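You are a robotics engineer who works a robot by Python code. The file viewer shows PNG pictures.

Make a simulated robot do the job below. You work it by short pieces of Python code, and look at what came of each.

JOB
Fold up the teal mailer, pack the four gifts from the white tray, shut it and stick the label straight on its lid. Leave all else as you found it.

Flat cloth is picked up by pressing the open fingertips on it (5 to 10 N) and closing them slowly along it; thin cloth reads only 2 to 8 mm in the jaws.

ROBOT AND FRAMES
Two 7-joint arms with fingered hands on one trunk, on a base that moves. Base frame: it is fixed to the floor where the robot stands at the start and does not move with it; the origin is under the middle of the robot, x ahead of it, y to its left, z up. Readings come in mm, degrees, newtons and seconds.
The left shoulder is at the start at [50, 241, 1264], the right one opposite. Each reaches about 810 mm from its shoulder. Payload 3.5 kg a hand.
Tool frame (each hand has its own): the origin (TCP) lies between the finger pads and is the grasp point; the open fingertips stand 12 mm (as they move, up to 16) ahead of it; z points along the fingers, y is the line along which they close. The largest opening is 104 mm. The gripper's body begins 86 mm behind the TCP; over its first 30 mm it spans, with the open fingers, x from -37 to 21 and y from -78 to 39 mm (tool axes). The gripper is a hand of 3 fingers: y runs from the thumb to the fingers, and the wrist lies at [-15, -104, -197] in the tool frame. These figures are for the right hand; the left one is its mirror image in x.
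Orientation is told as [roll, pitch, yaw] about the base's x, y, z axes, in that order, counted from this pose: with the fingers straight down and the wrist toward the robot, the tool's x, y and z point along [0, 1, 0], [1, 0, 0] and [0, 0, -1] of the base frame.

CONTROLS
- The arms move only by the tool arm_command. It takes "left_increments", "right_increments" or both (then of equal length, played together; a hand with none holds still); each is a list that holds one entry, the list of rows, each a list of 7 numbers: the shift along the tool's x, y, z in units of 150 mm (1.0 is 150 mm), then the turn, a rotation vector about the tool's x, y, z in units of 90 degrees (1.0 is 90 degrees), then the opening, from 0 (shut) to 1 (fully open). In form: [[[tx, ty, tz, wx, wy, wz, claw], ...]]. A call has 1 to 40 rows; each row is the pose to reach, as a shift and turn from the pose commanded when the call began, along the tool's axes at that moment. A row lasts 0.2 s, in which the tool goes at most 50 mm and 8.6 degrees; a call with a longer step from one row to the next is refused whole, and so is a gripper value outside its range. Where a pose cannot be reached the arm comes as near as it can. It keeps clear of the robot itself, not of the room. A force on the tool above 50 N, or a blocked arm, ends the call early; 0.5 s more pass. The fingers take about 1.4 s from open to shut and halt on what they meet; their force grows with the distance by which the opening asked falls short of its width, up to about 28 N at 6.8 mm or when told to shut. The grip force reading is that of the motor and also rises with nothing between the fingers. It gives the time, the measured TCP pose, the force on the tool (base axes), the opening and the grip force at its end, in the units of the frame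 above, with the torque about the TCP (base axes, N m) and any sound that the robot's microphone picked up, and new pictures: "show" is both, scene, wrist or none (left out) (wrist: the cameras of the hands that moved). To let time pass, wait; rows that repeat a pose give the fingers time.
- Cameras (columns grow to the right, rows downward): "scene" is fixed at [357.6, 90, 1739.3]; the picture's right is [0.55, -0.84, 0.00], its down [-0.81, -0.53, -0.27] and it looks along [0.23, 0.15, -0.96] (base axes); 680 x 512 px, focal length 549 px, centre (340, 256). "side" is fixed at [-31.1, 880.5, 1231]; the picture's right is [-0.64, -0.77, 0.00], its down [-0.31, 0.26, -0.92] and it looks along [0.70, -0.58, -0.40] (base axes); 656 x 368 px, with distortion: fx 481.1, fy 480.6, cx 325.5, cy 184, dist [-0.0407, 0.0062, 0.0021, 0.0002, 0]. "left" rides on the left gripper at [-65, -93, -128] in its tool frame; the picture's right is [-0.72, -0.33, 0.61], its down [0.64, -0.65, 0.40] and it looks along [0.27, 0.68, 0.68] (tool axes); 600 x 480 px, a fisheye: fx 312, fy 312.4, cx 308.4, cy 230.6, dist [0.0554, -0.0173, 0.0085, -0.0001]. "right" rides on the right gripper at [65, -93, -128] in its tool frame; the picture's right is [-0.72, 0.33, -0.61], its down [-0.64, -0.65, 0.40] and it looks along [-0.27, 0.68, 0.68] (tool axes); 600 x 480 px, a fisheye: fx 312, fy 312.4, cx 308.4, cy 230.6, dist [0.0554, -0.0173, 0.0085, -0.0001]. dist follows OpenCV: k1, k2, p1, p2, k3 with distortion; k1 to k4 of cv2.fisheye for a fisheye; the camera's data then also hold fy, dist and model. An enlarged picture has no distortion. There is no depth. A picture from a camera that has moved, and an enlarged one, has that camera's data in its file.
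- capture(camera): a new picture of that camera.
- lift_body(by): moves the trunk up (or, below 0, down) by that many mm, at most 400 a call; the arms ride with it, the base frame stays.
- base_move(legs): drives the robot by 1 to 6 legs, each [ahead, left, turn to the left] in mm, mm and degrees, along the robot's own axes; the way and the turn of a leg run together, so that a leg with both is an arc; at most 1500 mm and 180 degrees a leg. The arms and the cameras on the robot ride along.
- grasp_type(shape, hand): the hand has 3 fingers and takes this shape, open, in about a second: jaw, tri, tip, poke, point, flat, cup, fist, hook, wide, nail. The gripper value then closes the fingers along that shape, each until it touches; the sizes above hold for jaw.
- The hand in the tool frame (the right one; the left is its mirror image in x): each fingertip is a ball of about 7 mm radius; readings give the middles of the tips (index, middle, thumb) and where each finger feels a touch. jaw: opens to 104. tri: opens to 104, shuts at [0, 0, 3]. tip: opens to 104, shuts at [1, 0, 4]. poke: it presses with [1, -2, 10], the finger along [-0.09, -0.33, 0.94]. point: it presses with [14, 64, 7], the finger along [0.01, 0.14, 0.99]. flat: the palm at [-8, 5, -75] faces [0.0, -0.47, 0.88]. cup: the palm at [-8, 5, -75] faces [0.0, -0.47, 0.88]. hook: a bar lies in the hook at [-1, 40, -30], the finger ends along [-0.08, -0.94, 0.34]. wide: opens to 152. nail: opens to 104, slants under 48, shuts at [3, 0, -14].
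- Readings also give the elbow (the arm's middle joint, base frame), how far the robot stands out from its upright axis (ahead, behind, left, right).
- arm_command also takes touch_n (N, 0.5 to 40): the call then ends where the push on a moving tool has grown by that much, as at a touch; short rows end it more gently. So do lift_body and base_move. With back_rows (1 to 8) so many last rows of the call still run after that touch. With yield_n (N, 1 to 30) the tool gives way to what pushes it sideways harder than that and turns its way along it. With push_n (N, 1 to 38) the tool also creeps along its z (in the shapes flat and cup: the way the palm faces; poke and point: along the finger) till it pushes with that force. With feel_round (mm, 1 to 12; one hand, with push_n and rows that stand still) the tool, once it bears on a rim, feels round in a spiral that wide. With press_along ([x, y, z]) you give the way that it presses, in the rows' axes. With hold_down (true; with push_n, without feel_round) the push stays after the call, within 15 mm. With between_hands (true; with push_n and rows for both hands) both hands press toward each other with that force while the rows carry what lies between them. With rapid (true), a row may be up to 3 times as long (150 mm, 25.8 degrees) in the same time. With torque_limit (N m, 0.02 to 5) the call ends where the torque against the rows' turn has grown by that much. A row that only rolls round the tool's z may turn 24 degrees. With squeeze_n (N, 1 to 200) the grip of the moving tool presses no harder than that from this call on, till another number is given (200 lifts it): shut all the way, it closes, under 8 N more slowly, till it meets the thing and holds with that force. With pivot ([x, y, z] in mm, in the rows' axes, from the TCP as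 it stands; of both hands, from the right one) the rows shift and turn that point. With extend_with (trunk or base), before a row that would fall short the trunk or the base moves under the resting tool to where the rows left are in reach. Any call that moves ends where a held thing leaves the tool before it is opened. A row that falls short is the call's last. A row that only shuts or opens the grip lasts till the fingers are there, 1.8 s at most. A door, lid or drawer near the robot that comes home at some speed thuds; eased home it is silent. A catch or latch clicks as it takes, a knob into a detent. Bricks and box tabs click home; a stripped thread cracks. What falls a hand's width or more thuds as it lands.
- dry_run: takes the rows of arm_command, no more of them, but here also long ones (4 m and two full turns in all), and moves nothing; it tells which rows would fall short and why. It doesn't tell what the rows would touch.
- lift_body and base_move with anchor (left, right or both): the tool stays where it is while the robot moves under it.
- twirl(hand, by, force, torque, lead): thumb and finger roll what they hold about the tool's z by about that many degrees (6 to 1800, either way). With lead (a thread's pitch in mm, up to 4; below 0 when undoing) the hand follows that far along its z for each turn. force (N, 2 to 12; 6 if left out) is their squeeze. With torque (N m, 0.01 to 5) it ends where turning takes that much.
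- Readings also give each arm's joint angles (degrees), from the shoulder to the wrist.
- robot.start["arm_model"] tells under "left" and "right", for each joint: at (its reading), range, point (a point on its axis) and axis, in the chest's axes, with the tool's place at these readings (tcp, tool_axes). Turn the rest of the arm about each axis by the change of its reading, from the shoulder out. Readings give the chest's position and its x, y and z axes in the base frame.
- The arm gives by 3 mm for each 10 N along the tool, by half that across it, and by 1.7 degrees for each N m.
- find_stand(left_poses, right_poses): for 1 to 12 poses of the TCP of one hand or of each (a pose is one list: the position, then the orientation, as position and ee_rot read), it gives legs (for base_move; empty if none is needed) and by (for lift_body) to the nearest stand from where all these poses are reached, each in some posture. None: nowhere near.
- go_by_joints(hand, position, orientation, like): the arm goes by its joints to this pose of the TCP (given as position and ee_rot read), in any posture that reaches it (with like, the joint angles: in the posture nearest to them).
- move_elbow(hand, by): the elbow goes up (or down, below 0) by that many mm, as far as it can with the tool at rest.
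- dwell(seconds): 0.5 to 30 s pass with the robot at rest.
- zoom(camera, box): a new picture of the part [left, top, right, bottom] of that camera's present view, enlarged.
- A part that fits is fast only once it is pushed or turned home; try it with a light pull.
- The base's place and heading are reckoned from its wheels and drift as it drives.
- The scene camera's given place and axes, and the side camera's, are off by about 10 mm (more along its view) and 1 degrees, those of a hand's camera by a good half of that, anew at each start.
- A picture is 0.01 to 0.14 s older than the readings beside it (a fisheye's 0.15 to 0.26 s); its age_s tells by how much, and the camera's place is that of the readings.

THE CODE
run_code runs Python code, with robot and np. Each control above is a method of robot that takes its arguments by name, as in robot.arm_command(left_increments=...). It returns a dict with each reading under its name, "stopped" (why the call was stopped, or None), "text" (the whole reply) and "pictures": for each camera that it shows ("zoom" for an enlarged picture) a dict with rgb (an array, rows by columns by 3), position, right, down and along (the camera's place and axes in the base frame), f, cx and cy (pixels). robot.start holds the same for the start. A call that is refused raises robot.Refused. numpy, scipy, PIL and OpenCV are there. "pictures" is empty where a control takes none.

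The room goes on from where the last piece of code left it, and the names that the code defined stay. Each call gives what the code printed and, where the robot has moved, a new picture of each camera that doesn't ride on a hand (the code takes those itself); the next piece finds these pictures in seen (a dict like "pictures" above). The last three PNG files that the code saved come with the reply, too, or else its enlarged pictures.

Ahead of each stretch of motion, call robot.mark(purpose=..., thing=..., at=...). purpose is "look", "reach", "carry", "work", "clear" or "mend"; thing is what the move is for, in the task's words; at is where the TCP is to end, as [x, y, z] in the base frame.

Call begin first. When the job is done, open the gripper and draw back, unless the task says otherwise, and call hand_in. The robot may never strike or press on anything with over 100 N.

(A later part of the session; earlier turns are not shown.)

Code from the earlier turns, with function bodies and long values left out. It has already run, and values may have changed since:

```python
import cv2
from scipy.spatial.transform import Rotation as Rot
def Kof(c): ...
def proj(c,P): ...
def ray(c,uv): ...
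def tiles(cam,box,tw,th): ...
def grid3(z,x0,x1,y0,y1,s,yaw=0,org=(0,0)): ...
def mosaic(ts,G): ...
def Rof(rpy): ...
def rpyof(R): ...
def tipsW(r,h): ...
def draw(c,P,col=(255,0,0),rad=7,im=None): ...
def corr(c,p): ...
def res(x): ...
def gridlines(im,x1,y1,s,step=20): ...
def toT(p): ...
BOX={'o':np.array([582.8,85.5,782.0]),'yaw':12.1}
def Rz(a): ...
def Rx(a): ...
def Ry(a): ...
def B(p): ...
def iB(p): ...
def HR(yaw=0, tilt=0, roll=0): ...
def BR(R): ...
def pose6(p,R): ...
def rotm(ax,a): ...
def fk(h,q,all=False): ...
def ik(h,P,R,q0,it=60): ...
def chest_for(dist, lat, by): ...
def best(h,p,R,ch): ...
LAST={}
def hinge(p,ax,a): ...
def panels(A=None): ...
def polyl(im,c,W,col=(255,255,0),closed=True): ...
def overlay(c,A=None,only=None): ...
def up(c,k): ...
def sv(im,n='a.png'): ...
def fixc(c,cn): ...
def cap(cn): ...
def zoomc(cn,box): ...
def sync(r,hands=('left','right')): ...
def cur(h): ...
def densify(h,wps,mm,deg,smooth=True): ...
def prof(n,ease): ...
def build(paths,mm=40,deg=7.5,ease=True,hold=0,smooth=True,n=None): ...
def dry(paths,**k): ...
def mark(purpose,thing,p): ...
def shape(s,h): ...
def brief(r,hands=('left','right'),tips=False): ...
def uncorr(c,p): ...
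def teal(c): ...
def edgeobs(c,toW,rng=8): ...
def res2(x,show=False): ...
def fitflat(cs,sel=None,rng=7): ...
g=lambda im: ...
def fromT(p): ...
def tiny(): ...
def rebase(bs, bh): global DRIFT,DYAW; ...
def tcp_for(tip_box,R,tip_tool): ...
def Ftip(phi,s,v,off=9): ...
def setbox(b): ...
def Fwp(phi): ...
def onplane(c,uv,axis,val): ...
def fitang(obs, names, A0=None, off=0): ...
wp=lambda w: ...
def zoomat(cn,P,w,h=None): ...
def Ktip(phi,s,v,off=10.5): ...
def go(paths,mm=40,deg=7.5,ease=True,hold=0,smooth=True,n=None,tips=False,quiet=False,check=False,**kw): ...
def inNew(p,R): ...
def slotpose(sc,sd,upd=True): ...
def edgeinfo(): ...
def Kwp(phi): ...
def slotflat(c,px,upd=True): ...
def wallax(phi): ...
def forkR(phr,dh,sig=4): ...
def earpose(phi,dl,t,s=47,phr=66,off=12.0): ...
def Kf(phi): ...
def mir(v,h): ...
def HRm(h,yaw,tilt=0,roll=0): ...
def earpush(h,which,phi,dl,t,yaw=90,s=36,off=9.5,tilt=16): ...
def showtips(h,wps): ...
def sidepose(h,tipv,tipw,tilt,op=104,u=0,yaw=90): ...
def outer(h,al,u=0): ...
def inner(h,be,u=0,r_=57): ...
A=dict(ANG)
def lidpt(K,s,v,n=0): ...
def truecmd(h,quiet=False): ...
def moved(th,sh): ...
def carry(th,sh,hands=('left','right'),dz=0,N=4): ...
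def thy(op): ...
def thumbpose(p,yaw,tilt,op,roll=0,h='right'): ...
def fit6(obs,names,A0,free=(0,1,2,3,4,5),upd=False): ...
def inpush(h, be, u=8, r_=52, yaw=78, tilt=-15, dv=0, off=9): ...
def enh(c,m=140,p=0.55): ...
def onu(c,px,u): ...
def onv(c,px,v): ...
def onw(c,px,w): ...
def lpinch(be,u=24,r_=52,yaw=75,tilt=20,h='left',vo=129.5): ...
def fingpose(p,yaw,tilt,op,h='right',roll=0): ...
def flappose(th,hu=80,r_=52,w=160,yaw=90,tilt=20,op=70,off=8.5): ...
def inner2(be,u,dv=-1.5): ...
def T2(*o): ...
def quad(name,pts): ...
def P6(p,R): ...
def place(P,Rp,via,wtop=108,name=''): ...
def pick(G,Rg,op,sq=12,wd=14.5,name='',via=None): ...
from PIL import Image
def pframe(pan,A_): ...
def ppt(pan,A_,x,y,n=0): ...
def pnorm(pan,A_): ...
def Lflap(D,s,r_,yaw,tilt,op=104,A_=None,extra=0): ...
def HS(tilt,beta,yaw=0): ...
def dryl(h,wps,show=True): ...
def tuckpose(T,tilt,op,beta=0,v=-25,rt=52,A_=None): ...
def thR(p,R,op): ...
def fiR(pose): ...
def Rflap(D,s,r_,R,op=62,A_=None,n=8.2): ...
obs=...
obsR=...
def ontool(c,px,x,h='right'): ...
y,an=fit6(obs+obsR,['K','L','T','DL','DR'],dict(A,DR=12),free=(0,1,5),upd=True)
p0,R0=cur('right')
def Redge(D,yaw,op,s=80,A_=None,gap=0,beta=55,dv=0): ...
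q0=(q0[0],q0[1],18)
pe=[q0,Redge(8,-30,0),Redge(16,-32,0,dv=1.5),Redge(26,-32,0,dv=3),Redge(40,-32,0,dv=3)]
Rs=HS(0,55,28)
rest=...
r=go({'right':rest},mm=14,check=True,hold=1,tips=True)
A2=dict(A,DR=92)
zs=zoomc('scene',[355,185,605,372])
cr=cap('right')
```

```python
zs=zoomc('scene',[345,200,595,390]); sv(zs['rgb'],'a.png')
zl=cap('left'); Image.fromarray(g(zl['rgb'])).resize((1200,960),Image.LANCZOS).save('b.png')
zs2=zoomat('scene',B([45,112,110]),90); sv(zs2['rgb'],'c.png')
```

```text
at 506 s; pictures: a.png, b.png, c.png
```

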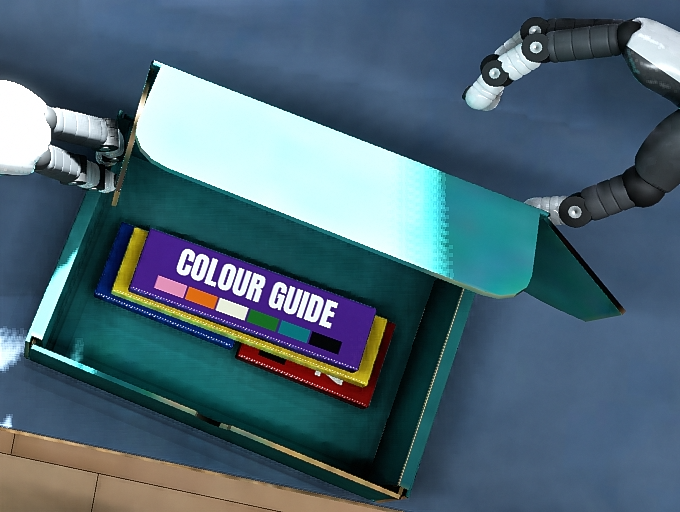

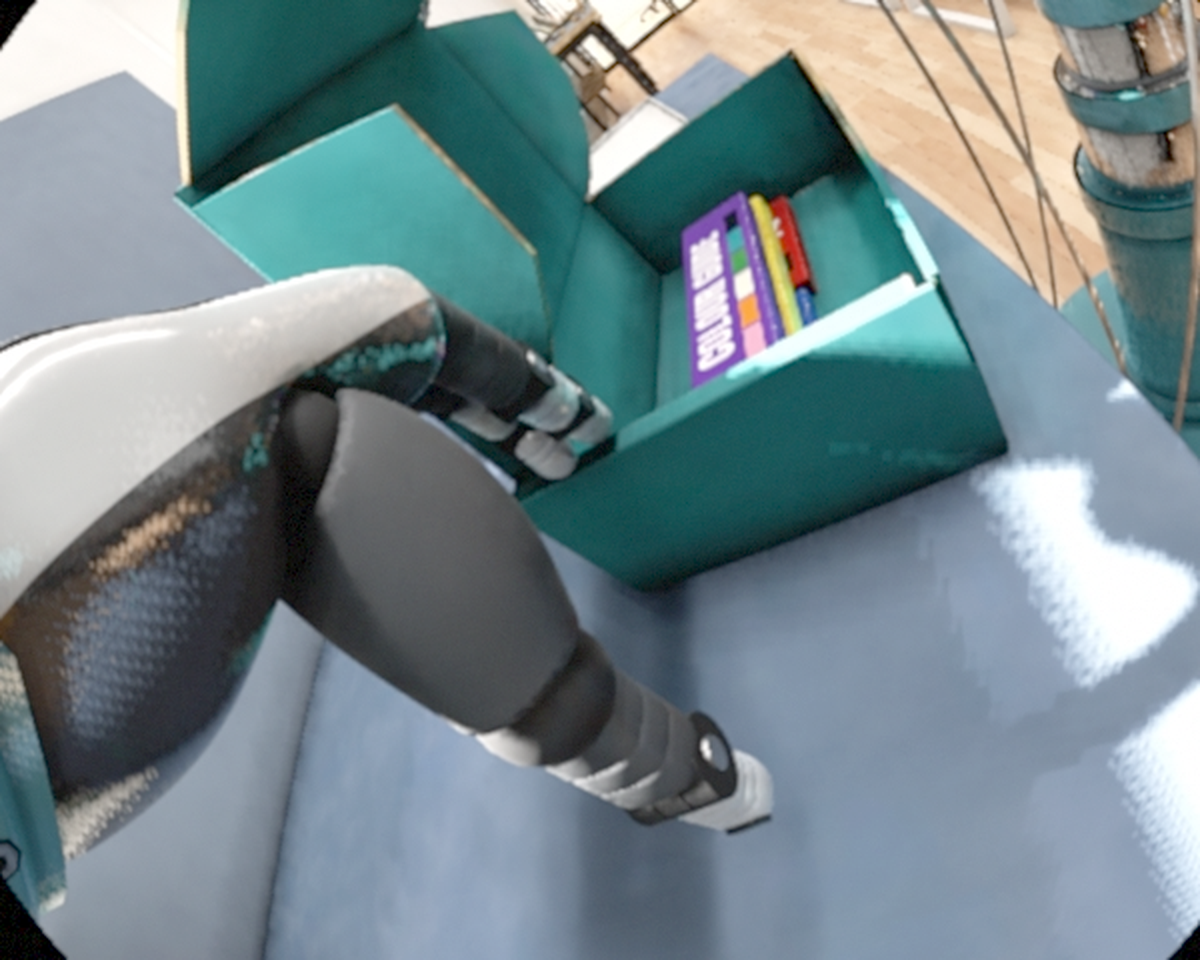

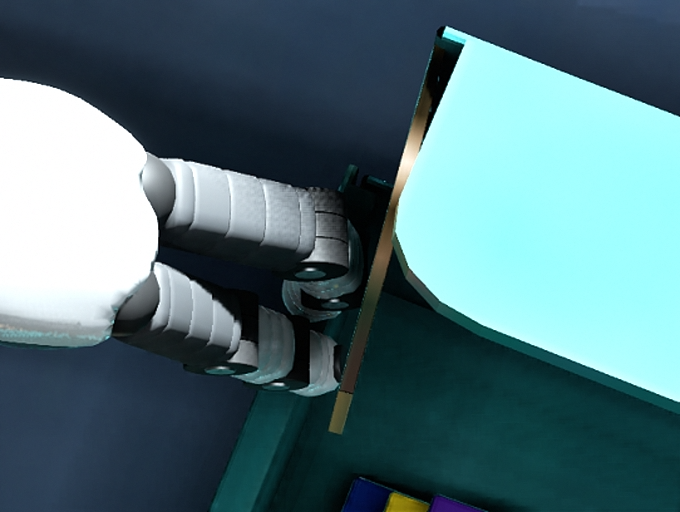

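```python
obs=[(zs,(151,62),'L',(301,107.5)),(zs,(550,213),'L',(301,-107.5)),(zs,(625,311),'DR',(271.5,-173)),(zs,(587,321),'DR',(217.5,-173)),(zs,(27,340),'SL',(-78,194)),
(zs,(407,493),'SR',(-78,-194)),(zs,(60,361),'F',((-151.5,-100),(-151.5,100))),(zs,(370,487),'F',((-151.5,-100),(-151.5,100))),
(zs,(165,170),'T',((370,-83),(370,83))),(zs,(480,292),'T',((370,-83),(370,83))),(zs,(115,205),'DL',(217.5,173)),(zs,(473,300),'SR',((-78,-194),(78,-194)))]
h2=lambda x,y:(x/2,y/2)
obsL=[(zl,h2(1007,453),'base',(-78.5,119,-3)),(zl,h2(643,592),'base',(78.5,119,-3)),(zl,h2(176,195),'L',(301,107.5)),(zl,h2(394,106),'DL',(271.5,173)),(zl,h2(533,251),'DL',(217.5,173)),(zl,h2(937,285),'SL',(-78,194)),(zl,h2(793,52),'F',(-151.5,-115.5)),(zl,h2(519,12),'DR',(271.5,-173))]
y,an=fit6(obs,['K','L','T','DL','DR'],dict(A,DR=30),free=(0,1,5))
y,an=fit6(obsL,['L','DL','DR'],dict(A,DR=30),free=(0,1,5))
y,an=fit6(obs+obsL,['K','L','T','DL','DR'],dict(A,DR=30),free=(0,1,5),upd=True); A.update(an)
print(BOX, [np.round(toT(B([u,v,0]))) for u in(-78,78) for v in (-119,119)])
r=LAST['r']; brief(r,tips=True)
print('edge',ppt('DR',A,151.5+66,-173).round(1),ppt('DR',A,151.5+120,-173).round(1),'hinge',ppt('DR',A,151.5+80,-107.5).round(1))
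```

```text
d [-24.4  12.9   0.    0.    0.  -12.3] {'K': 91.6, 'L': 3.0, 'T': 58.6, 'DL': 96.8, 'DR': 24.1} res max 2.3 rms 0.91
d [-20.1  10.5   0.    0.    0.  -12.8] {'L': 3.6, 'DL': 98.5, 'DR': 27.0} res max 2.3 rms 0.89
d [-22.2  12.3   0.    0.    0.  -12.7] {'K': 92.0, 'L': 3.0, 'T': 59.0, 'DL': 96.1, 'DR': 24.4} res max 5.0 rms 1.42
{'o': array([576.2,  34.9, 783. ]), 'yaw': np.float64(10.223346164527083)} [array([ 453., -273.,  783.]), array([496., -39., 783.]), array([ 607., -302.,  783.]), array([650., -68., 783.])]
t 501.8 stopped: None
  left box [ 10.7 168.2  75.5] rpy [  0.4 -10.7 -68.2] F [-1.9  3.5 11.3] M [-738. -375.  -10.] w 97.1 g 0.0 q [ 52.  41. -47.  73. 104. -78. -81.] elb [-301.  242.  268.]
    tips [ 25.9 112.   83.3] [ 42.5 116.8  82.7] [-10.5 222.4  63.6]
  right box [ 99.9 -88.2 180. ] rpy [55.1 -0.2 40.9] F [ 0.4 -0.5  0.6] M [-27. -36.  40.] w 56.2 g 9.7 q [  93.   52. -115.  114.   23.   -5.  122.] elb [ 115. -540.  400.]
    tips [121.3 -60.9 183.1] [128.  -67.8 169.3] [  70.  -110.9  177.9]
  extra {'left_still pressing with': 12, 'left_touch': [None, [9.5, 61.3, 10.9], None], 'right_touch': [None, None, [3.5, -42.4, 11.5]], 'stops so far': '1, the hardest at 50 N'}
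edge [  40.7 -166.5  135.7] [  35.9 -166.5  189.5] hinge [  66.4 -106.9  152. ]
at 506 s; pictures: none, as the robot has not moved
```

```python
PIN=np.array([43.,116,0])
def rotf(q,d,piv=PIN): return (piv+Rz(d)@(np.array(q[0])-piv),Rz(d)@q[1])+tuple(q[2:])
def ixR(p,R,op): return (np.array(p,float)-R@np.array([6,op/2+6.8,3.8]),R,op)
def HSL(tilt,beta,yaw=0): return HR(-yaw,tilt)@Rot.from_euler('y',-beta,degrees=True).as_matrix()
def thL(p,R,op): return thR(p,R,op)
def Ridx(D,s,r_,R,op,A_=None,n=8.2): return ixR(ppt('DR',dict(A_ or A,DR=D),151.5+s,-107.5-r_,n),R,op)
for d in (0,6,12):
  for b in (14,25):
    Rh=HS(0,b,-3.5)
    w=[thR((78,-185,172),HS(0,45,28),70),Ridx(24,72,57,HS(0,25,3),85,n=14),Ridx(55,72,56,HS(0,20,0),85),rotf(Ridx(90,68,52,Rh,85),d/2),rotf(ixR((45,-114,82),Rh,85),d)]
    print(d,b,end=' '); dryl('right',w)
for d in (6,12):
    Ls=HSL(0,55,28); Ap=dict(A,K=90,L=0)
    def Lth(D,s,r_,R,op,A_): return thL(ppt('DL',dict(A_,DL=D),151.5+s,107.5+r_,8.2),R,op)
    w=[fingpose((45,125,140),68,10,90,'left'),rotf(Lth(55,100,50,HSL(0,45,30),62,Ap),d),rotf(Lth(92,115,45,Ls,54,Ap),d)]+[rotf(Lth(92,110,45,Ry(-a)@Ls,54,dict(Ap,L=a)),d) for a in (20,40,55)]
    print('L pull',d,end=' '); dryl('left',w)
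    for b in (10,30,50):
      for v_ in (0,50):
        w2=w+[rotf(thL((-110,v_+60,150),HSL(15,b+10,0),95),d),rotf(thL((-70,v_,118),HSL(10,b,0),70),d),rotf(thL((-72,v_,85),HSL(25,b,0),60),d)]
        print('  L tuck',b,v_,end=' '); dryl('left',w2)
```

```text
0 14 5 right hand would fall short: row 2, 3, 4, 5 (row 2: joint 4 at its end (1 is at the shoulder); short by 62.0 mm and 17.0 degrees; another posture of the arm reaches the last pose; with extend_with the robot looks for a place from 
0 25 5 right hand would fall short: row 2, 3, 4, 5 (row 2: joint 4 at its end (1 is at the shoulder); short by 62.0 mm and 17.0 degrees; the last pose is in reach with the trunk moved by 50.0 mm; with extend_with the robot looks for a pl
6 14 5 right hand would fall short: row 2, 3, 4 (row 2: joint 4 at its end (1 is at the shoulder); short by 62.0 mm and 17.0 degrees; another posture of the arm reaches the last pose; with extend_with the robot looks for a place from whi
6 25 5 right hand would fall short: row 2, 3, 4 (row 2: joint 4 at its end (1 is at the shoulder); short by 62.0 mm and 17.0 degrees; another posture of the arm reaches the last pose; with extend_with the robot looks for a place from whi
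12 14 5 right hand would fall short: row 2, 3, 4 (row 2: joint 4 at its end (1 is at the shoulder); short by 62.0 mm and 17.0 degrees; another posture of the arm reaches the last pose; with extend_with the robot looks for a place from whi
12 25 5 right hand would fall short: row 2, 3, 4 (row 2: joint 4 at its end (1 is at the shoulder); short by 62.0 mm and 17.0 degrees; another posture of the arm reaches the last pose; with extend_with the robot looks for a place from whi
L pull 6 6 every row is in reach
  L tuck 10 0 9 every row is in reach
  L tuck 10 50 9 every row is in reach
  L tuck 30 0 9 every row is in reach
  L tuck 30 50 9 every row is in reach
  L tuck 50 0 9 every row is in reach
  L tuck 50 50 9 every row is in reach
L pull 12 6 every row is in reach
  L tuck 10 0 9 every row is in reach
  L tuck 10 50 9 every row is in reach
  L tuck 30 0 9 every row is in reach
  L tuck 30 50 9 every row is in reach
  L tuck 50 0 9 every row is in reach
  L tuck 50 50 9 every row is in reach
at 509 s; pictures: scene, side
```

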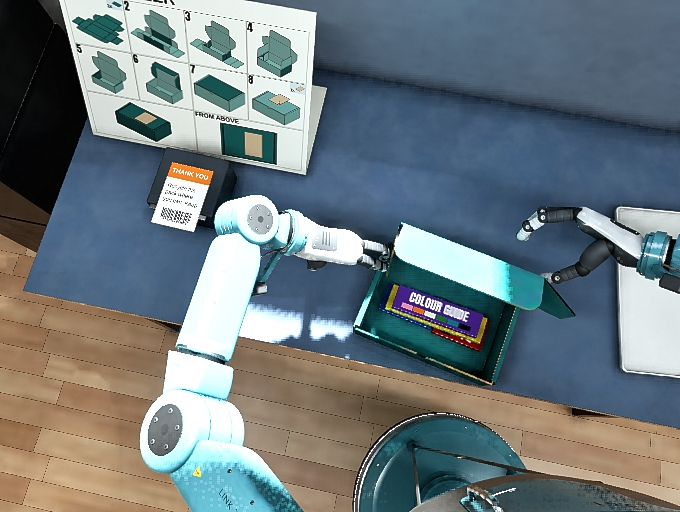

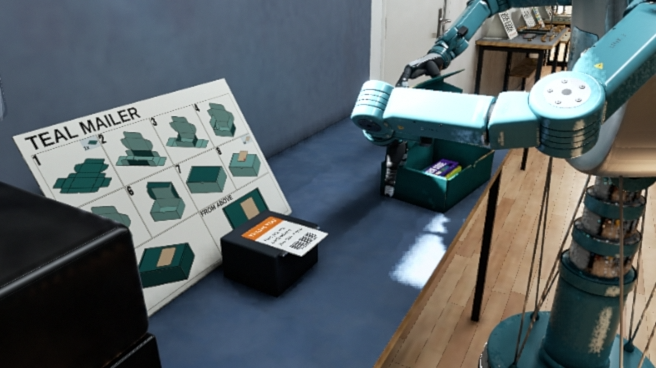

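```python
def low(w,dz): return [(np.array(q[0])-[0,0,dz],)+tuple(q[1:]) for q in w]
Rh=HS(0,14,-3.5)
def planR(dd=12):
    return [thR((92,-165,178),HS(0,45,50),66),ixR((88,-150,150),HS(0,26,64),80),Ridx(24,72,58,HS(0,18,64),85,n=12),Ridx(45,72,57,HS(0,18,48),85),Ridx(66,72,55,HS(0,18,28),85),Ridx(86,70,53,HS(0,17,8),85),rotf(Ridx(99,70,52,HS(0,16,-2),85),2),rotf(Ridx(100,70,52,HS(0,16,-3.5),85),dd/2+1),rotf(Ridx(100,70,52,HS(0,16,-3.5),85),dd+2)]
w=planR()
for q in w: print(q[0].round(),[f.round() for f in fiR(q)])
for dz in (40,55,70,90):
    print(dz,end=' '); dryl('right',low(w+[rotf(ixR((45,-114,82),Rh,85),12),rotf(ixR((45,-114,82),HS(0,25,-3.5),85),12)],dz))
    d=12
    wl=[fingpose((43,116,82),68,10,104,'left'),fingpose((45,125,140),68,10,90,'left'),rotf(Lth(55,100,50,HSL(0,45,30),62,Ap),d),rotf(Lth(92,115,45,Ls,54,Ap),d)]+[rotf(Lth(92,110,45,Ry(-a)@Ls,54,dict(Ap,L=a)),d) for a in (20,40,55)]+[rotf(thL((-110,90,150),HSL(15,30,0),95),d),rotf(thL((-70,30,118),HSL(10,20,0),70),d),rotf(thL((-72,30,85),HSL(25,20,0),60),d)]
    print('   L',end=' '); dryl('left',low(wl,dz))
print(LAST['r']['trunk travel left (down, up)'],LAST['r']['chest position'],LAST['r']['chest axes'])
```

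```text
[ 120. -135.  180.] [array([ 140., -100.,  182.]), array([ 149., -108.,  170.])]
[  74. -195.  151.] [array([  88., -150.,  150.]), array([ 102., -157.,  142.])]
[  39. -212.  145.] [array([  54., -165.,  143.]), array([  69., -172.,  137.])]
[   5. -194.  143.] [array([  33., -153.,  141.]), array([  45., -163.,  136.])]
[ -19. -165.  142.] [array([  21., -136.,  140.]), array([  29., -150.,  135.])]
[ -31. -132.  139.] [array([  16., -118.,  137.]), array([  19., -134.,  132.])]
[ -25. -114.  140.] [array([  24., -107.,  137.]), array([  24., -123.,  133.])]
[  -5. -116.  140.] [array([  44., -107.,  137.]), array([  45., -123.,  133.])]
[  24. -121.  140.] [array([  71., -105.,  137.]), array([  74., -121.,  133.])]
40 11 right hand would fall short: row 5, 6, 7, 8 (row 5: joint 4 at its end (1 is at the shoulder); short by 31.0 mm and 17.0 degrees; another posture of the arm reaches the last pose; with extend_with the robot looks for a place from 
   L 10 every row is in reach
55 11 right hand would fall short: row 6, 7, 8 (row 6: the arm would meet the robot's body; short by 20.0 mm and 11.0 degrees; another posture of the arm reaches the last pose; with extend_with the robot looks for a place from which the
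   L 10 every row is in reach
70 11 right hand would fall short: row 6, 7, 8 (row 6: the arm would meet the robot's body; short by 17.0 mm and 10.0 degrees; another posture of the arm reaches the last pose; with extend_with the robot looks for a place from which the
   L 10 every row is in reach
90 11 right hand would fall short: row 6, 7 (row 6: the arm would meet the robot's body; short by 14.0 mm and 8.0 degrees; another posture of the arm reaches the last pose; with extend_with the robot looks for a place from which the row
   L 10 every row is in reach
[-306.0, 448.0] [328.2, -241.0, 1212.1] [[0.7938, 0.5958, -0.1222], [-0.6003, 0.7998, 0.0], [0.0977, 0.0734, 0.9925]]
at 512 s; pictures: scene, side
```

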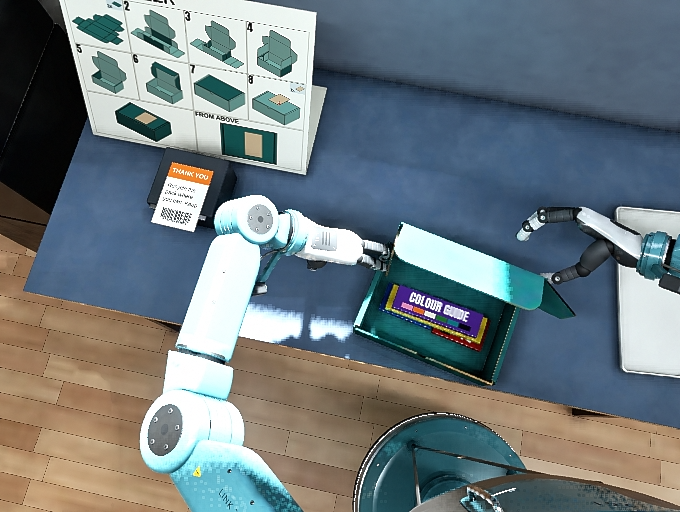

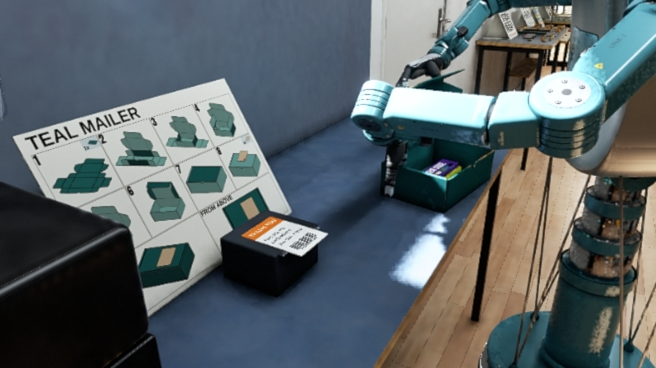

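```python
def Rfin(D,s,r_,yaw,tilt,op=85,A_=None,extra=0,roll=0):
    A2=dict(A_ or A,DR=D); R=HR(yaw,tilt,roll); n=pnorm('DR',A2)
    off=8+abs(8.5*R[:,0]@n)+extra
    return fingpose(ppt('DR',A2,151.5+s,-107.5-r_,off),yaw,tilt,op,'right',roll)
def planR(dd=12):
    return [thR((98,-170,172),HS(5,42,55),66),fingpose((96,-152,148),72,20,80,'right',18),Rfin(24,70,57,74,22,extra=4,roll=14),Rfin(45,68,56,76,24,roll=10),Rfin(66,64,53,80,26,roll=5),Rfin(88,60,49,82,28),rotf(Rfin(104,58,47,80,28),2),rotf(Rfin(108,58,46,78,28),dd/2+1),rotf(Rfin(108,58,46,76,26),dd+2)]
w=planR()
for q in w: print(q[0].round(),[f.round() for f in fiR(q)],(q[0]+q[1]@[0,-q[2]/2-7.6,3]).round())
w2=[rotf(ixR((42,-113,105),HS(15,8,55),85),12),rotf(ixR((44,-113,92),HS(5,12,25),85),12),rotf(ixR((45,-114,84),Rh,85),12),rotf(ixR((45,-114,82),HS(0,25,-3.5),85),12)]
dryl('right',w+w2)
dry({'right':w},mm=18)
```

```text
[ 123. -138.  178.] [array([ 140., -102.,  182.]), array([ 150., -108.,  171.])] [  98. -170.  172.]
[  76. -193.  137.] [array([  88., -149.,  150.]), array([ 104., -154.,  145.])] [  57. -233.  119.]
[  44. -211.  128.] [array([  54., -165.,  143.]), array([  70., -169.,  139.])] [  26. -253.  107.]
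[  22. -201.  122.] [array([  31., -155.,  139.]), array([  47., -159.,  136.])] [   8. -243.   99.]
[  14. -184.  114.] [array([  17., -138.,  133.]), array([  34., -141.,  131.])] [   4. -227.   90.]
[  12. -162.  108.] [array([  13., -116.,  128.]), array([  29., -118.,  128.])] [   6. -204.   82.]
[  21. -148.  106.] [array([  22., -102.,  126.]), array([  39., -105.,  126.])] [  16. -190.   80.]
[  44. -146.  106.] [array([  42., -100.,  126.]), array([  59., -102.,  126.])] [  40. -189.   80.]
[  74. -144.  108.] [array([ 68., -98., 126.]), array([ 85., -98., 126.])] [  74. -188.   83.]
13 every row is in reach
19 rows: every row is in reach
right fingertips at the last pose, as now bent (base frame): [[663.0, -63.0, 902.0], [680.0, -60.0, 902.0], [680.0, -123.0, 873.0]]
at 514 s; pictures: scene, side
```

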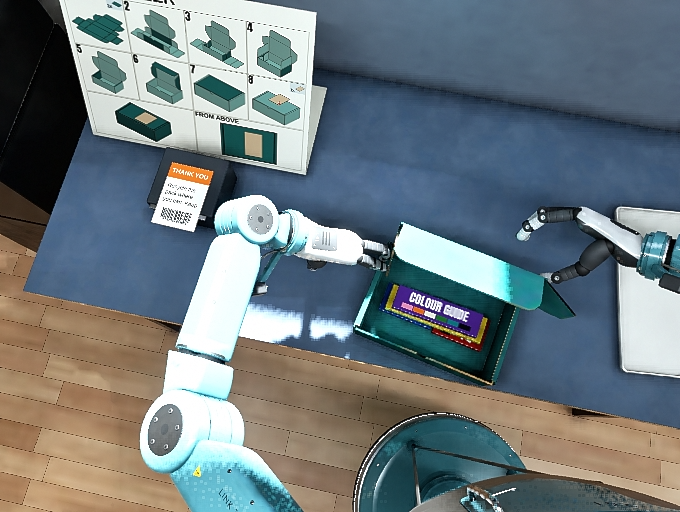

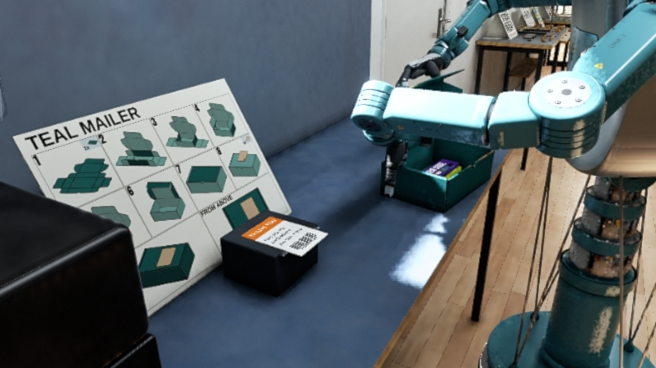

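```python
mark('mend','right dust flap of the mailer',w[4][0])
r=go({'right':w[:5]},mm=20,check=True,hold=0,tips=True); brief(r,['left'],True)
A2=dict(A,DR=66)
zs=zoomc('scene',[345,200,595,390]); sv(overlay(zs,A2,only=['L','T','DL','DR','K','F','SL','SR']),'a.png')
cr=cap('right'); Image.fromarray(g(overlay(cr,A2,only=['T','L','DR','K','SR']))).resize((1200,960),Image.LANCZOS).save('c.png')
```

```text
t 517.5 stopped: None
  right box [  13.  -185.6  116.3] rpy [  5.9 -26.3  77.6] F [ 0.8 -1.3  0.2] M [ 21.   6. -60.] w 84.3 g 0.0 q [  82.   66. -122.  139.  -28.  -25.   94.] elb [  77. -608.  372.]
    tips [  17.4 -140.1  134.3] [  33.7 -142.5  133.7] [   3.1 -227.9   90.9]
  extra {'left_still pressing with': 12, 'left_touch': [None, [10.0, 61.8, 11.8], None], 'right_touch': [[9.1, 52.9, 11.6], None, None], 'stops so far': '1, the hardest at 50 N'}
t 517.5 stopped: None
  left box [ 10.9 168.1  75.7] rpy [  0.4 -10.9 -68.4] F [-2.3  0.6 10.7] M [-694. -413.  -70.] w 97.1 g 0.1 q [ 52.  41. -47.  73. 104. -78. -81.] elb [-300.  243.  271.]
    tips [ 25.9 112.   83.7] [ 42.5 116.7  83.2] [-10.1 222.4  63.6]
  extra {'left_still pressing with': 12, 'left_touch': [None, [10.0, 61.8, 11.8], None], 'right_touch': [[9.1, 52.9, 11.6], None, None], 'stops so far': '1, the hardest at 50 N'}
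at 518 s; pictures: scene, side, a.png, c.png
```

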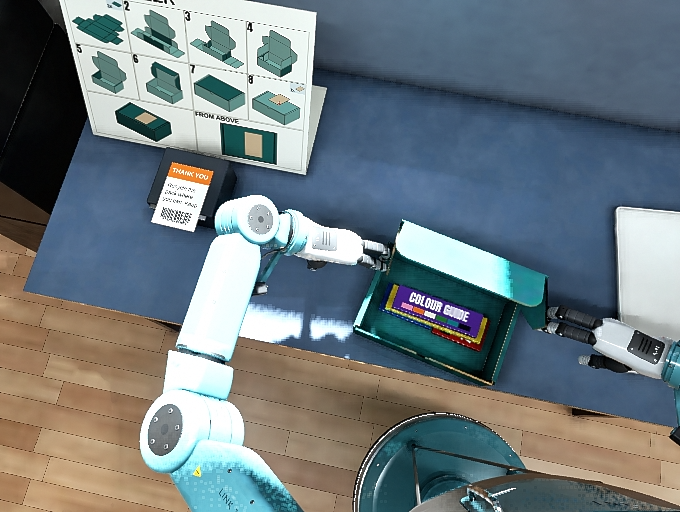

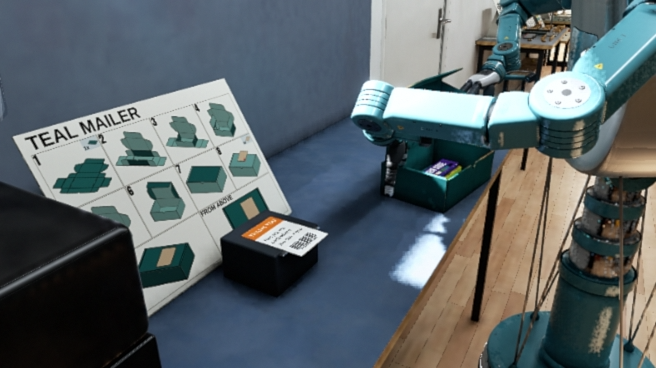

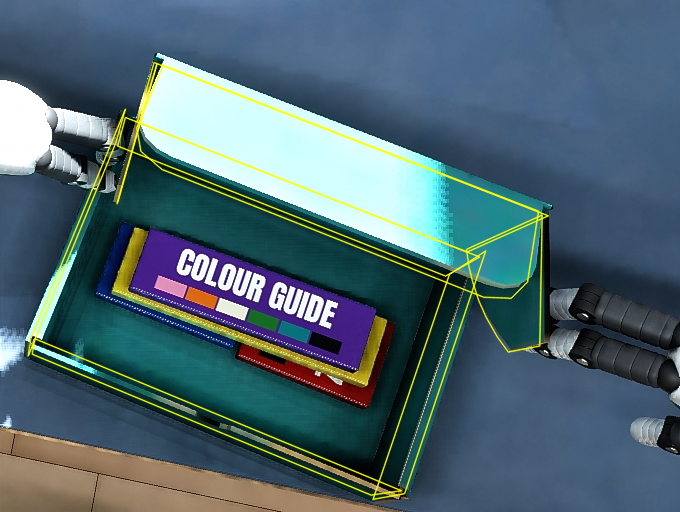

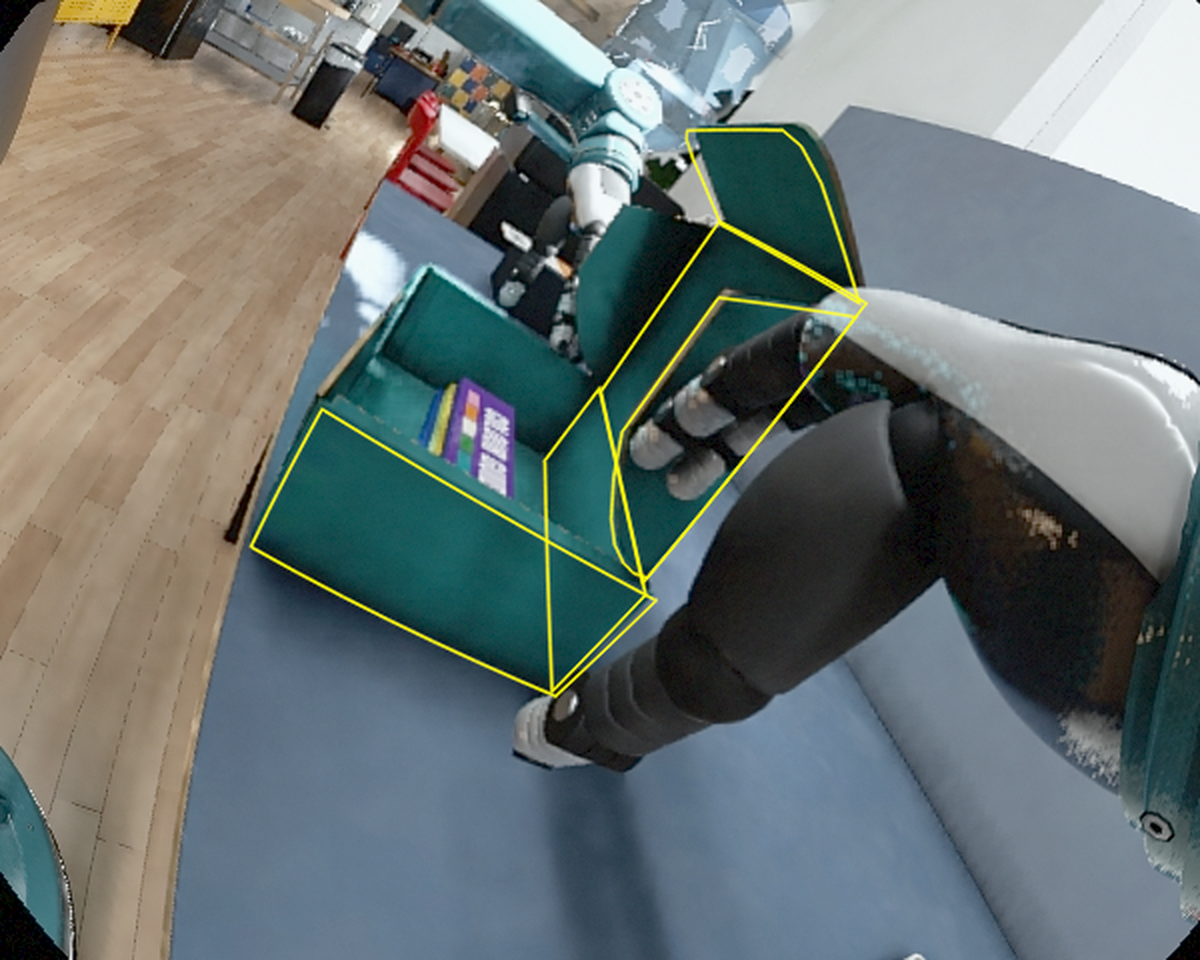

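```python
A['L']=1.0
w=[Rfin(88,60,48,82,28),rotf(Rfin(104,58,47,80,28),2),rotf(Rfin(108,58,46,78,28),7),rotf(Rfin(108,58,46,76,26),14)]
mark('work','right dust flap of the mailer',w[-1][0])
r=go({'right':w},mm=14,check=True,hold=1,tips=True); brief(r,['left'],True)
zs=zoomc('scene',[345,185,595,375]); sv(zs['rgb'],'a.png')
cr=cap('right'); Image.fromarray(g(cr['rgb'])).resize((1200,960),Image.LANCZOS).save('c.png')
```

```text
t 520.6 stopped: None
  right box [  77. -144.  110.] rpy [ -0.4 -26.2  90. ] F [ 0.6 -2.4 -0.8] M [ 46.  32. -30.] w 85.2 g 0.1 q [  87.   57. -118.  121.  -26.   -8.   93.] elb [ 104. -567.  377.]
    tips [ 71.4 -97.8 129.1] [ 88.5 -98.  128.5] [  76.9 -187.4   84.6]
  extra {'left_still pressing with': 12, 'left_touch': [None, [10.0, 64.2, 10.4], None], 'right_touch': [None, [-14.8, 65.0, -8.1], None], 'stops so far': '1, the hardest at 50 N'}
t 520.6 stopped: None
  left box [ 12.3 167.5  73.8] rpy [  0.3 -10.7 -68.1] F [-1.   0.1 11.6] M [-680. -446.   10.] w 97.0 g 0.0 q [ 52.  41. -47.  73. 104. -78. -81.] elb [-301.  241.  271.]
    tips [ 27.6 111.4  81.6] [ 46.3 115.7  82.2] [ -9.  221.6  61.9]
  extra {'left_still pressing with': 12, 'left_touch': [None, [10.0, 64.2, 10.4], None], 'right_touch': [None, [-14.8, 65.0, -8.1], None], 'stops so far': '1, the hardest at 50 N'}
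at 521 s; pictures: scene, side, a.png, c.png
```

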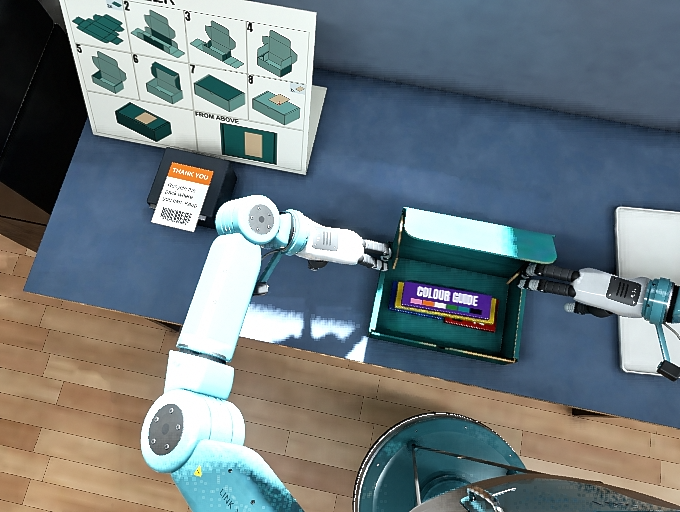

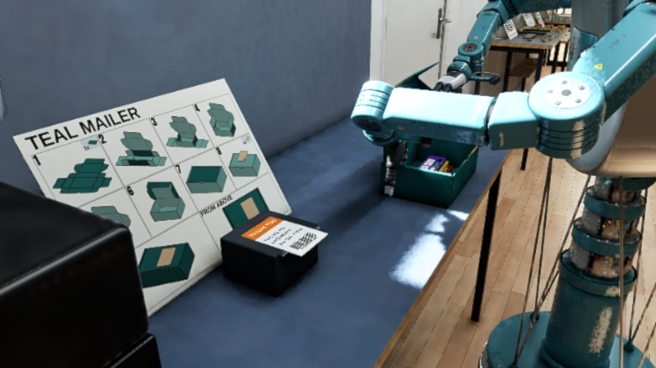

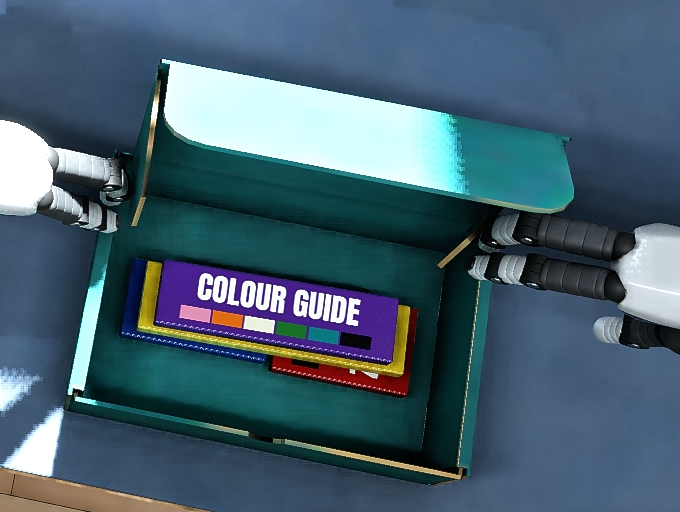

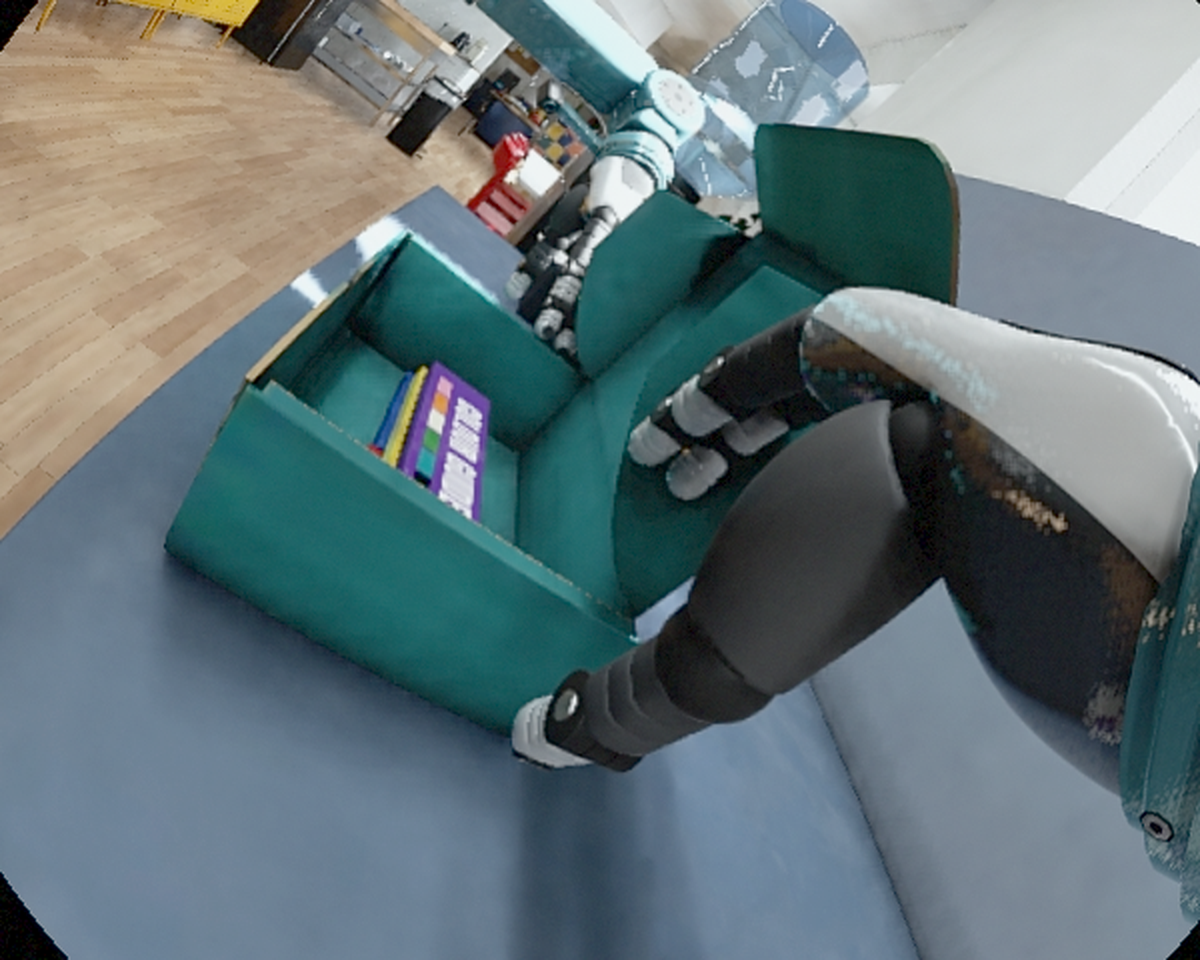

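```python
obs=[(zs,(160,62),'L',(301,107.5)),(zs,(571,137),'L',(301,-107.5)),(zs,(441,267),'DR',(217.5,-173)),(zs,(68,390),'SL',(-78,194)),(zs,(117,151),'SL',(78,194)),
(zs,(468,469),'SR',(-78,-194)),(zs,(100,402),'F',((-151.5,-100),(-151.5,100))),(zs,(430,469),'F',((-151.5,-100),(-151.5,100))),
(zs,(195,146),'T',((370,-83),(370,83))),(zs,(530,210),'T',((370,-83),(370,83))),(zs,(135,225),'DL',(217.5,173)),(zs,(491,290),'SR',((-78,-194),(78,-194)))]
obsR=[(cr,h2(165,547),'base',(-78.5,-119,-3)),(cr,h2(252,386),'SR',(-78,-194)),(cr,h2(409,235),'F',(-151.5,113)),(cr,h2(636,640),'SR',(78,-194)),(cr,h2(765,266),'DR',(271.5,-173)),(cr,h2(662,193),'DL',(271.5,173))]
A1=dict(A,DR=110)
y,an=fit6(obs,['K','L','T','DL','DR'],A1,free=(0,1,5))
y,an=fit6(obsR,['L','DL','DR'],dict(A1,K=89),free=(0,1,5))
y,an=fit6(obs+obsR,['K','L','T','DL','DR'],A1,free=(0,1,5),upd=True); A.update(an); print(BOX)
brief(LAST['r'],tips=True)
zr=zoomat('right',B([0,-115,75]),300); im=overlay(zr,A,only=['SR','IR','DR','F'])
for t in tipsW(LAST['r'],'right'):
    uv=proj(zr,t)[0]; cv2.circle(im,tuple(int(x) for x in uv),3,(255,0,0),-1)
sv(g(im),'a.png')
zs2=zoomat('scene',B([0,-115,90]),130); im=overlay(zs2,A,only=['SR','DR','F'])
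for t in tipsW(LAST['r'],'right'):
    uv=proj(zs2,t)[0]; cv2.circle(im,tuple(int(x) for x in uv),3,(255,0,0),-1)
sv(im,'b.png')
```

```text
d [23.1 -9.   0.   0.   0.  11.2] {'K': 91.8, 'L': -4.5, 'T': 57.4, 'DL': 94.8, 'DR': 123.3} res max 2.2 rms 0.88
d [22.  -3.5  0.   0.   0.  10.5] {'L': -0.8, 'DL': 97.9, 'DR': 109.2} res max 1.0 rms 0.51
d [22.6 -7.7  0.   0.   0.  10.8] {'K': 91.4, 'L': -4.2, 'T': 57.3, 'DL': 96.3, 'DR': 122.3} res max 3.6 rms 1.32
{'o': array([599.8,  31.3, 783. ]), 'yaw': np.float64(21.050657563184735)}
t 520.6 stopped: None
  left box [ 22.8 174.   73.8] rpy [  0.3 -10.7 -79. ] F [-1.   0.3 11.6] M [-752. -311.   10.] w 97.0 g 0.0 q [ 52.  41. -47.  73. 104. -78. -81.] elb [-271.  305.  271.]
    tips [ 27.3 116.   81.6] [ 46.5 116.8  82.2] [ 12.1 231.2  61.9]
  right box [  27.9 -144.1  110. ] rpy [ -0.4 -26.2  79.1] F [ 0.1 -2.5 -0.8] M [ 52.  23. -30.] w 85.2 g 0.1 q [  87.   57. -118.  121.  -26.   -8.   93.] elb [ -25. -565.  377.]
    tips [ 31.  -97.6 129.1] [  47.8 -101.1  128.5] [  19.6 -186.7   84.6]
  extra {'left_still pressing with': 12, 'left_touch': [None, [10.0, 64.2, 10.4], None], 'right_touch': [None, [-14.8, 65.0, -8.1], None], 'stops so far': '1, the hardest at 50 N'}
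at 524 s; pictures: a.png, b.png
```

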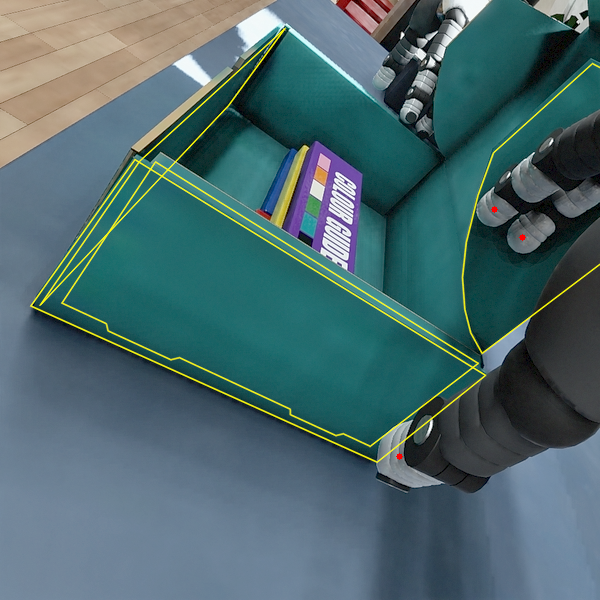

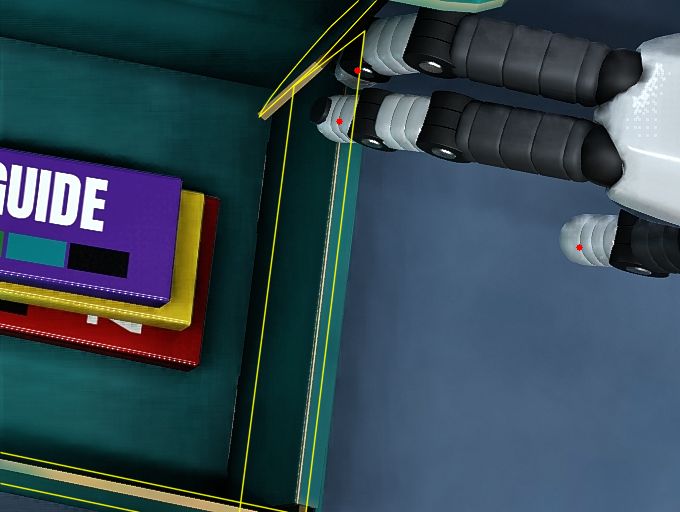

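```python
zr=zoomat('right',B([-5,-116,75]),170); sv(g(zr['rgb']),'a.png')
zs2=zoomat('scene',B([-20,-116,75]),100); sv(g(zs2['rgb']),'b.png')
```

```text
at 527 s; pictures: a.png, b.png
```

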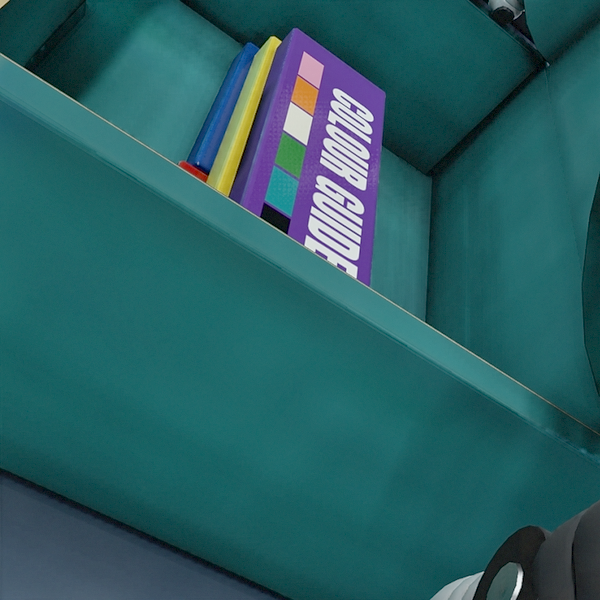

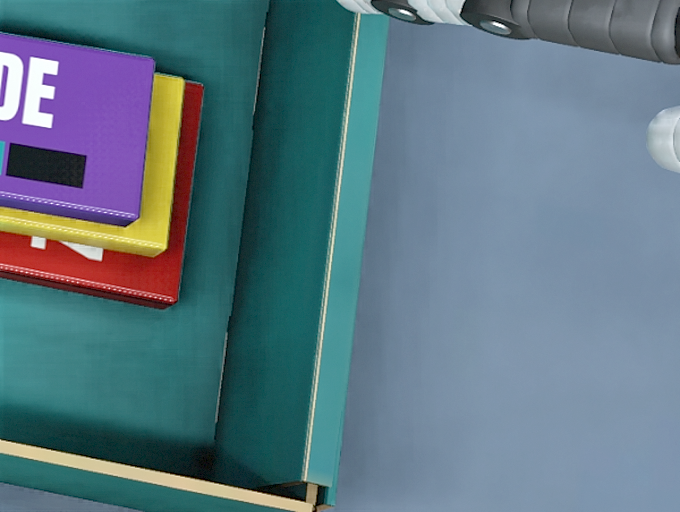

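```python
def line2(c1,a1,b1,c2,a2,b2,us=(-55,45)):
    def pl(c,a,b):
        o,d1=ray(c,a); _,d2=ray(c,b); n=np.cross(d1,d2); n=Rz(-BOX['yaw'])@n; return n,n@iB(o)
    (n1,k1),(n2,k2)=pl(c1,a1,b1),pl(c2,a2,b2)
    return [np.linalg.solve(np.array([n1,n2,[1,0,0]]),[k1,k2,u]).round(1) for u in us]
print('inner',line2(zr,(10,60),(590,428),zs2,(357,20),(305,478)))
print('outer',line2(zr,(5,100),(590,458),zs2,(388,22),(338,486)))
for W_ in (74,76): print(W_,[onw(zs2,p,W_).round(1) for p in ((357,20),(305,478),(388,22),(338,486))],[onw(zr,p,W_).round(1) for p in ((10,60),(590,428),(5,100),(590,458))])
```

```text
inner [array([ -55. , -113. ,   78.1]), array([  45. , -112.2,   77.8])]
outer [array([ -55. , -121.1,   76.6]), array([  45. , -120. ,   76.3])]
74 [array([  38.4, -113.4,   74. ]), array([ -72.9, -114.4,   74. ]), array([  39.5, -120.7,   74. ]), array([ -73.1, -122.1,   74. ])] [array([ -71.6, -106.6,   74. ]), array([  67.8, -106.2,   74. ]), array([ -68. , -117.5,   74. ]), array([  66.2, -116.5,   74. ])]
76 [array([  37.9, -112.8,   76. ]), array([ -73.2, -113.8,   76. ]), array([  38.9, -120.1,   76. ]), array([ -73.4, -121.5,   76. ])] [array([ -71.4, -109.8,   76. ]), array([  65.4, -109.4,   76. ]), array([ -67.9, -120.4,   76. ]), array([  63.8, -119.5,   76. ])]
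at 527 s; pictures: none, as the robot has not moved
```

```python
Rh=HS(-0.7,11,-2.8)
w2=[ixR((39,-111,114),HS(16,5,57),85),ixR((44,-115.5,99),HS(5,9,26),85),ixR((45,-117,91),HS(0,11,2),85),ixR((45,-117,86.5),Rh,85)]
for q in w2: print(q[0].round(1),[f.round(1) for f in fiR(q)],(q[0]+q[1]@[0,-q[2]/2-7.6,2.8]).round(1))
mark('work','right wall of the mailer (hold it down)',w2[-1][0])
r=go({'right':w2},mm=14,check=True,hold=1,tips=True); brief(r,['left'],True)
zs2=zoomat('scene',B([0,-116,85]),130); im=zs2['rgb'].copy()
for t in tipsW(r,'right'):
    uv=proj(zs2,t)[0]; cv2.circle(im,tuple(int(x) for x in uv),3,(255,0,0),-1)
sv(g(im),'b.png')
cr=cap('right'); Image.fromarray(g(overlay(cr,dict(A,DR=88,L=0),only=['DR','SR','F']))).resize((1200,960),Image.LANCZOS).save('c.png')
zl=zoomat('left',B([0,-116,85]),160); sv(g(zl['rgb']),'a.png')
```

```text
[  18.  -154.9  103.5] [array([  39. , -110.9,  113.8]), array([  53.4, -119.8,  112.4])] [  -8.  -194.5   87.1]
[   2.5 -143.    97.5] [array([  44. , -115.5,   98.8]), array([  51.6, -130.5,   96.2])] [ -42.3 -164.4   90.4]
[  -4.  -125.3   93.6] [array([  45. , -117. ,   90.8]), array([  45.6, -133.6,   87.6])] [ -54.1 -126.5   90.8]
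[  -4.5 -121.2   89.7] [array([  45. , -117. ,   86.3]), array([  44.1, -133.6,   83.1])] [ -54.6 -118.2   87.6]
t 530.2 stopped: None
  right box [  -5.  -122.    89.5] rpy [11.   0.4 -2.8] F [-0.2  0.2  0.1] M [-28.  11. -30.] w 84.1 g 0.1 q [  81.   25. -109.  129.   28.  -96.  132.] elb [  26. -407.  338.]
    tips [  43.6 -117.    87. ] [  45.1 -134.    83.5] [ -55.1 -118.7   86.4]
  extra {'left_still pressing with': 12, 'left_touch': [None, [8.8, 62.2, 11.9], None], 'right_touch': [[12.1, 49.3, -1.7], None, None], 'stops so far': '1, the hardest at 50 N'}
t 530.2 stopped: None
  left box [ 23.4 172.4  74.1] rpy [  0.5 -11.  -79.2] F [ 0.7 -1.5 12.8] M [-802. -302.  -20.] w 97.1 g 0.0 q [ 52.  41. -47.  72. 104. -78. -82.] elb [-268.  309.  272.]
    tips [ 27.7 114.4  82.2] [ 44.9 116.7  81.6] [ 12.8 229.5  61.9]
  extra {'left_still pressing with': 12, 'left_touch': [None, [8.8, 62.2, 11.9], None], 'right_touch': [[12.1, 49.3, -1.7], None, None], 'stops so far': '1, the hardest at 50 N'}
at 532 s; pictures: scene, side, b.png, c.png, a.png
```

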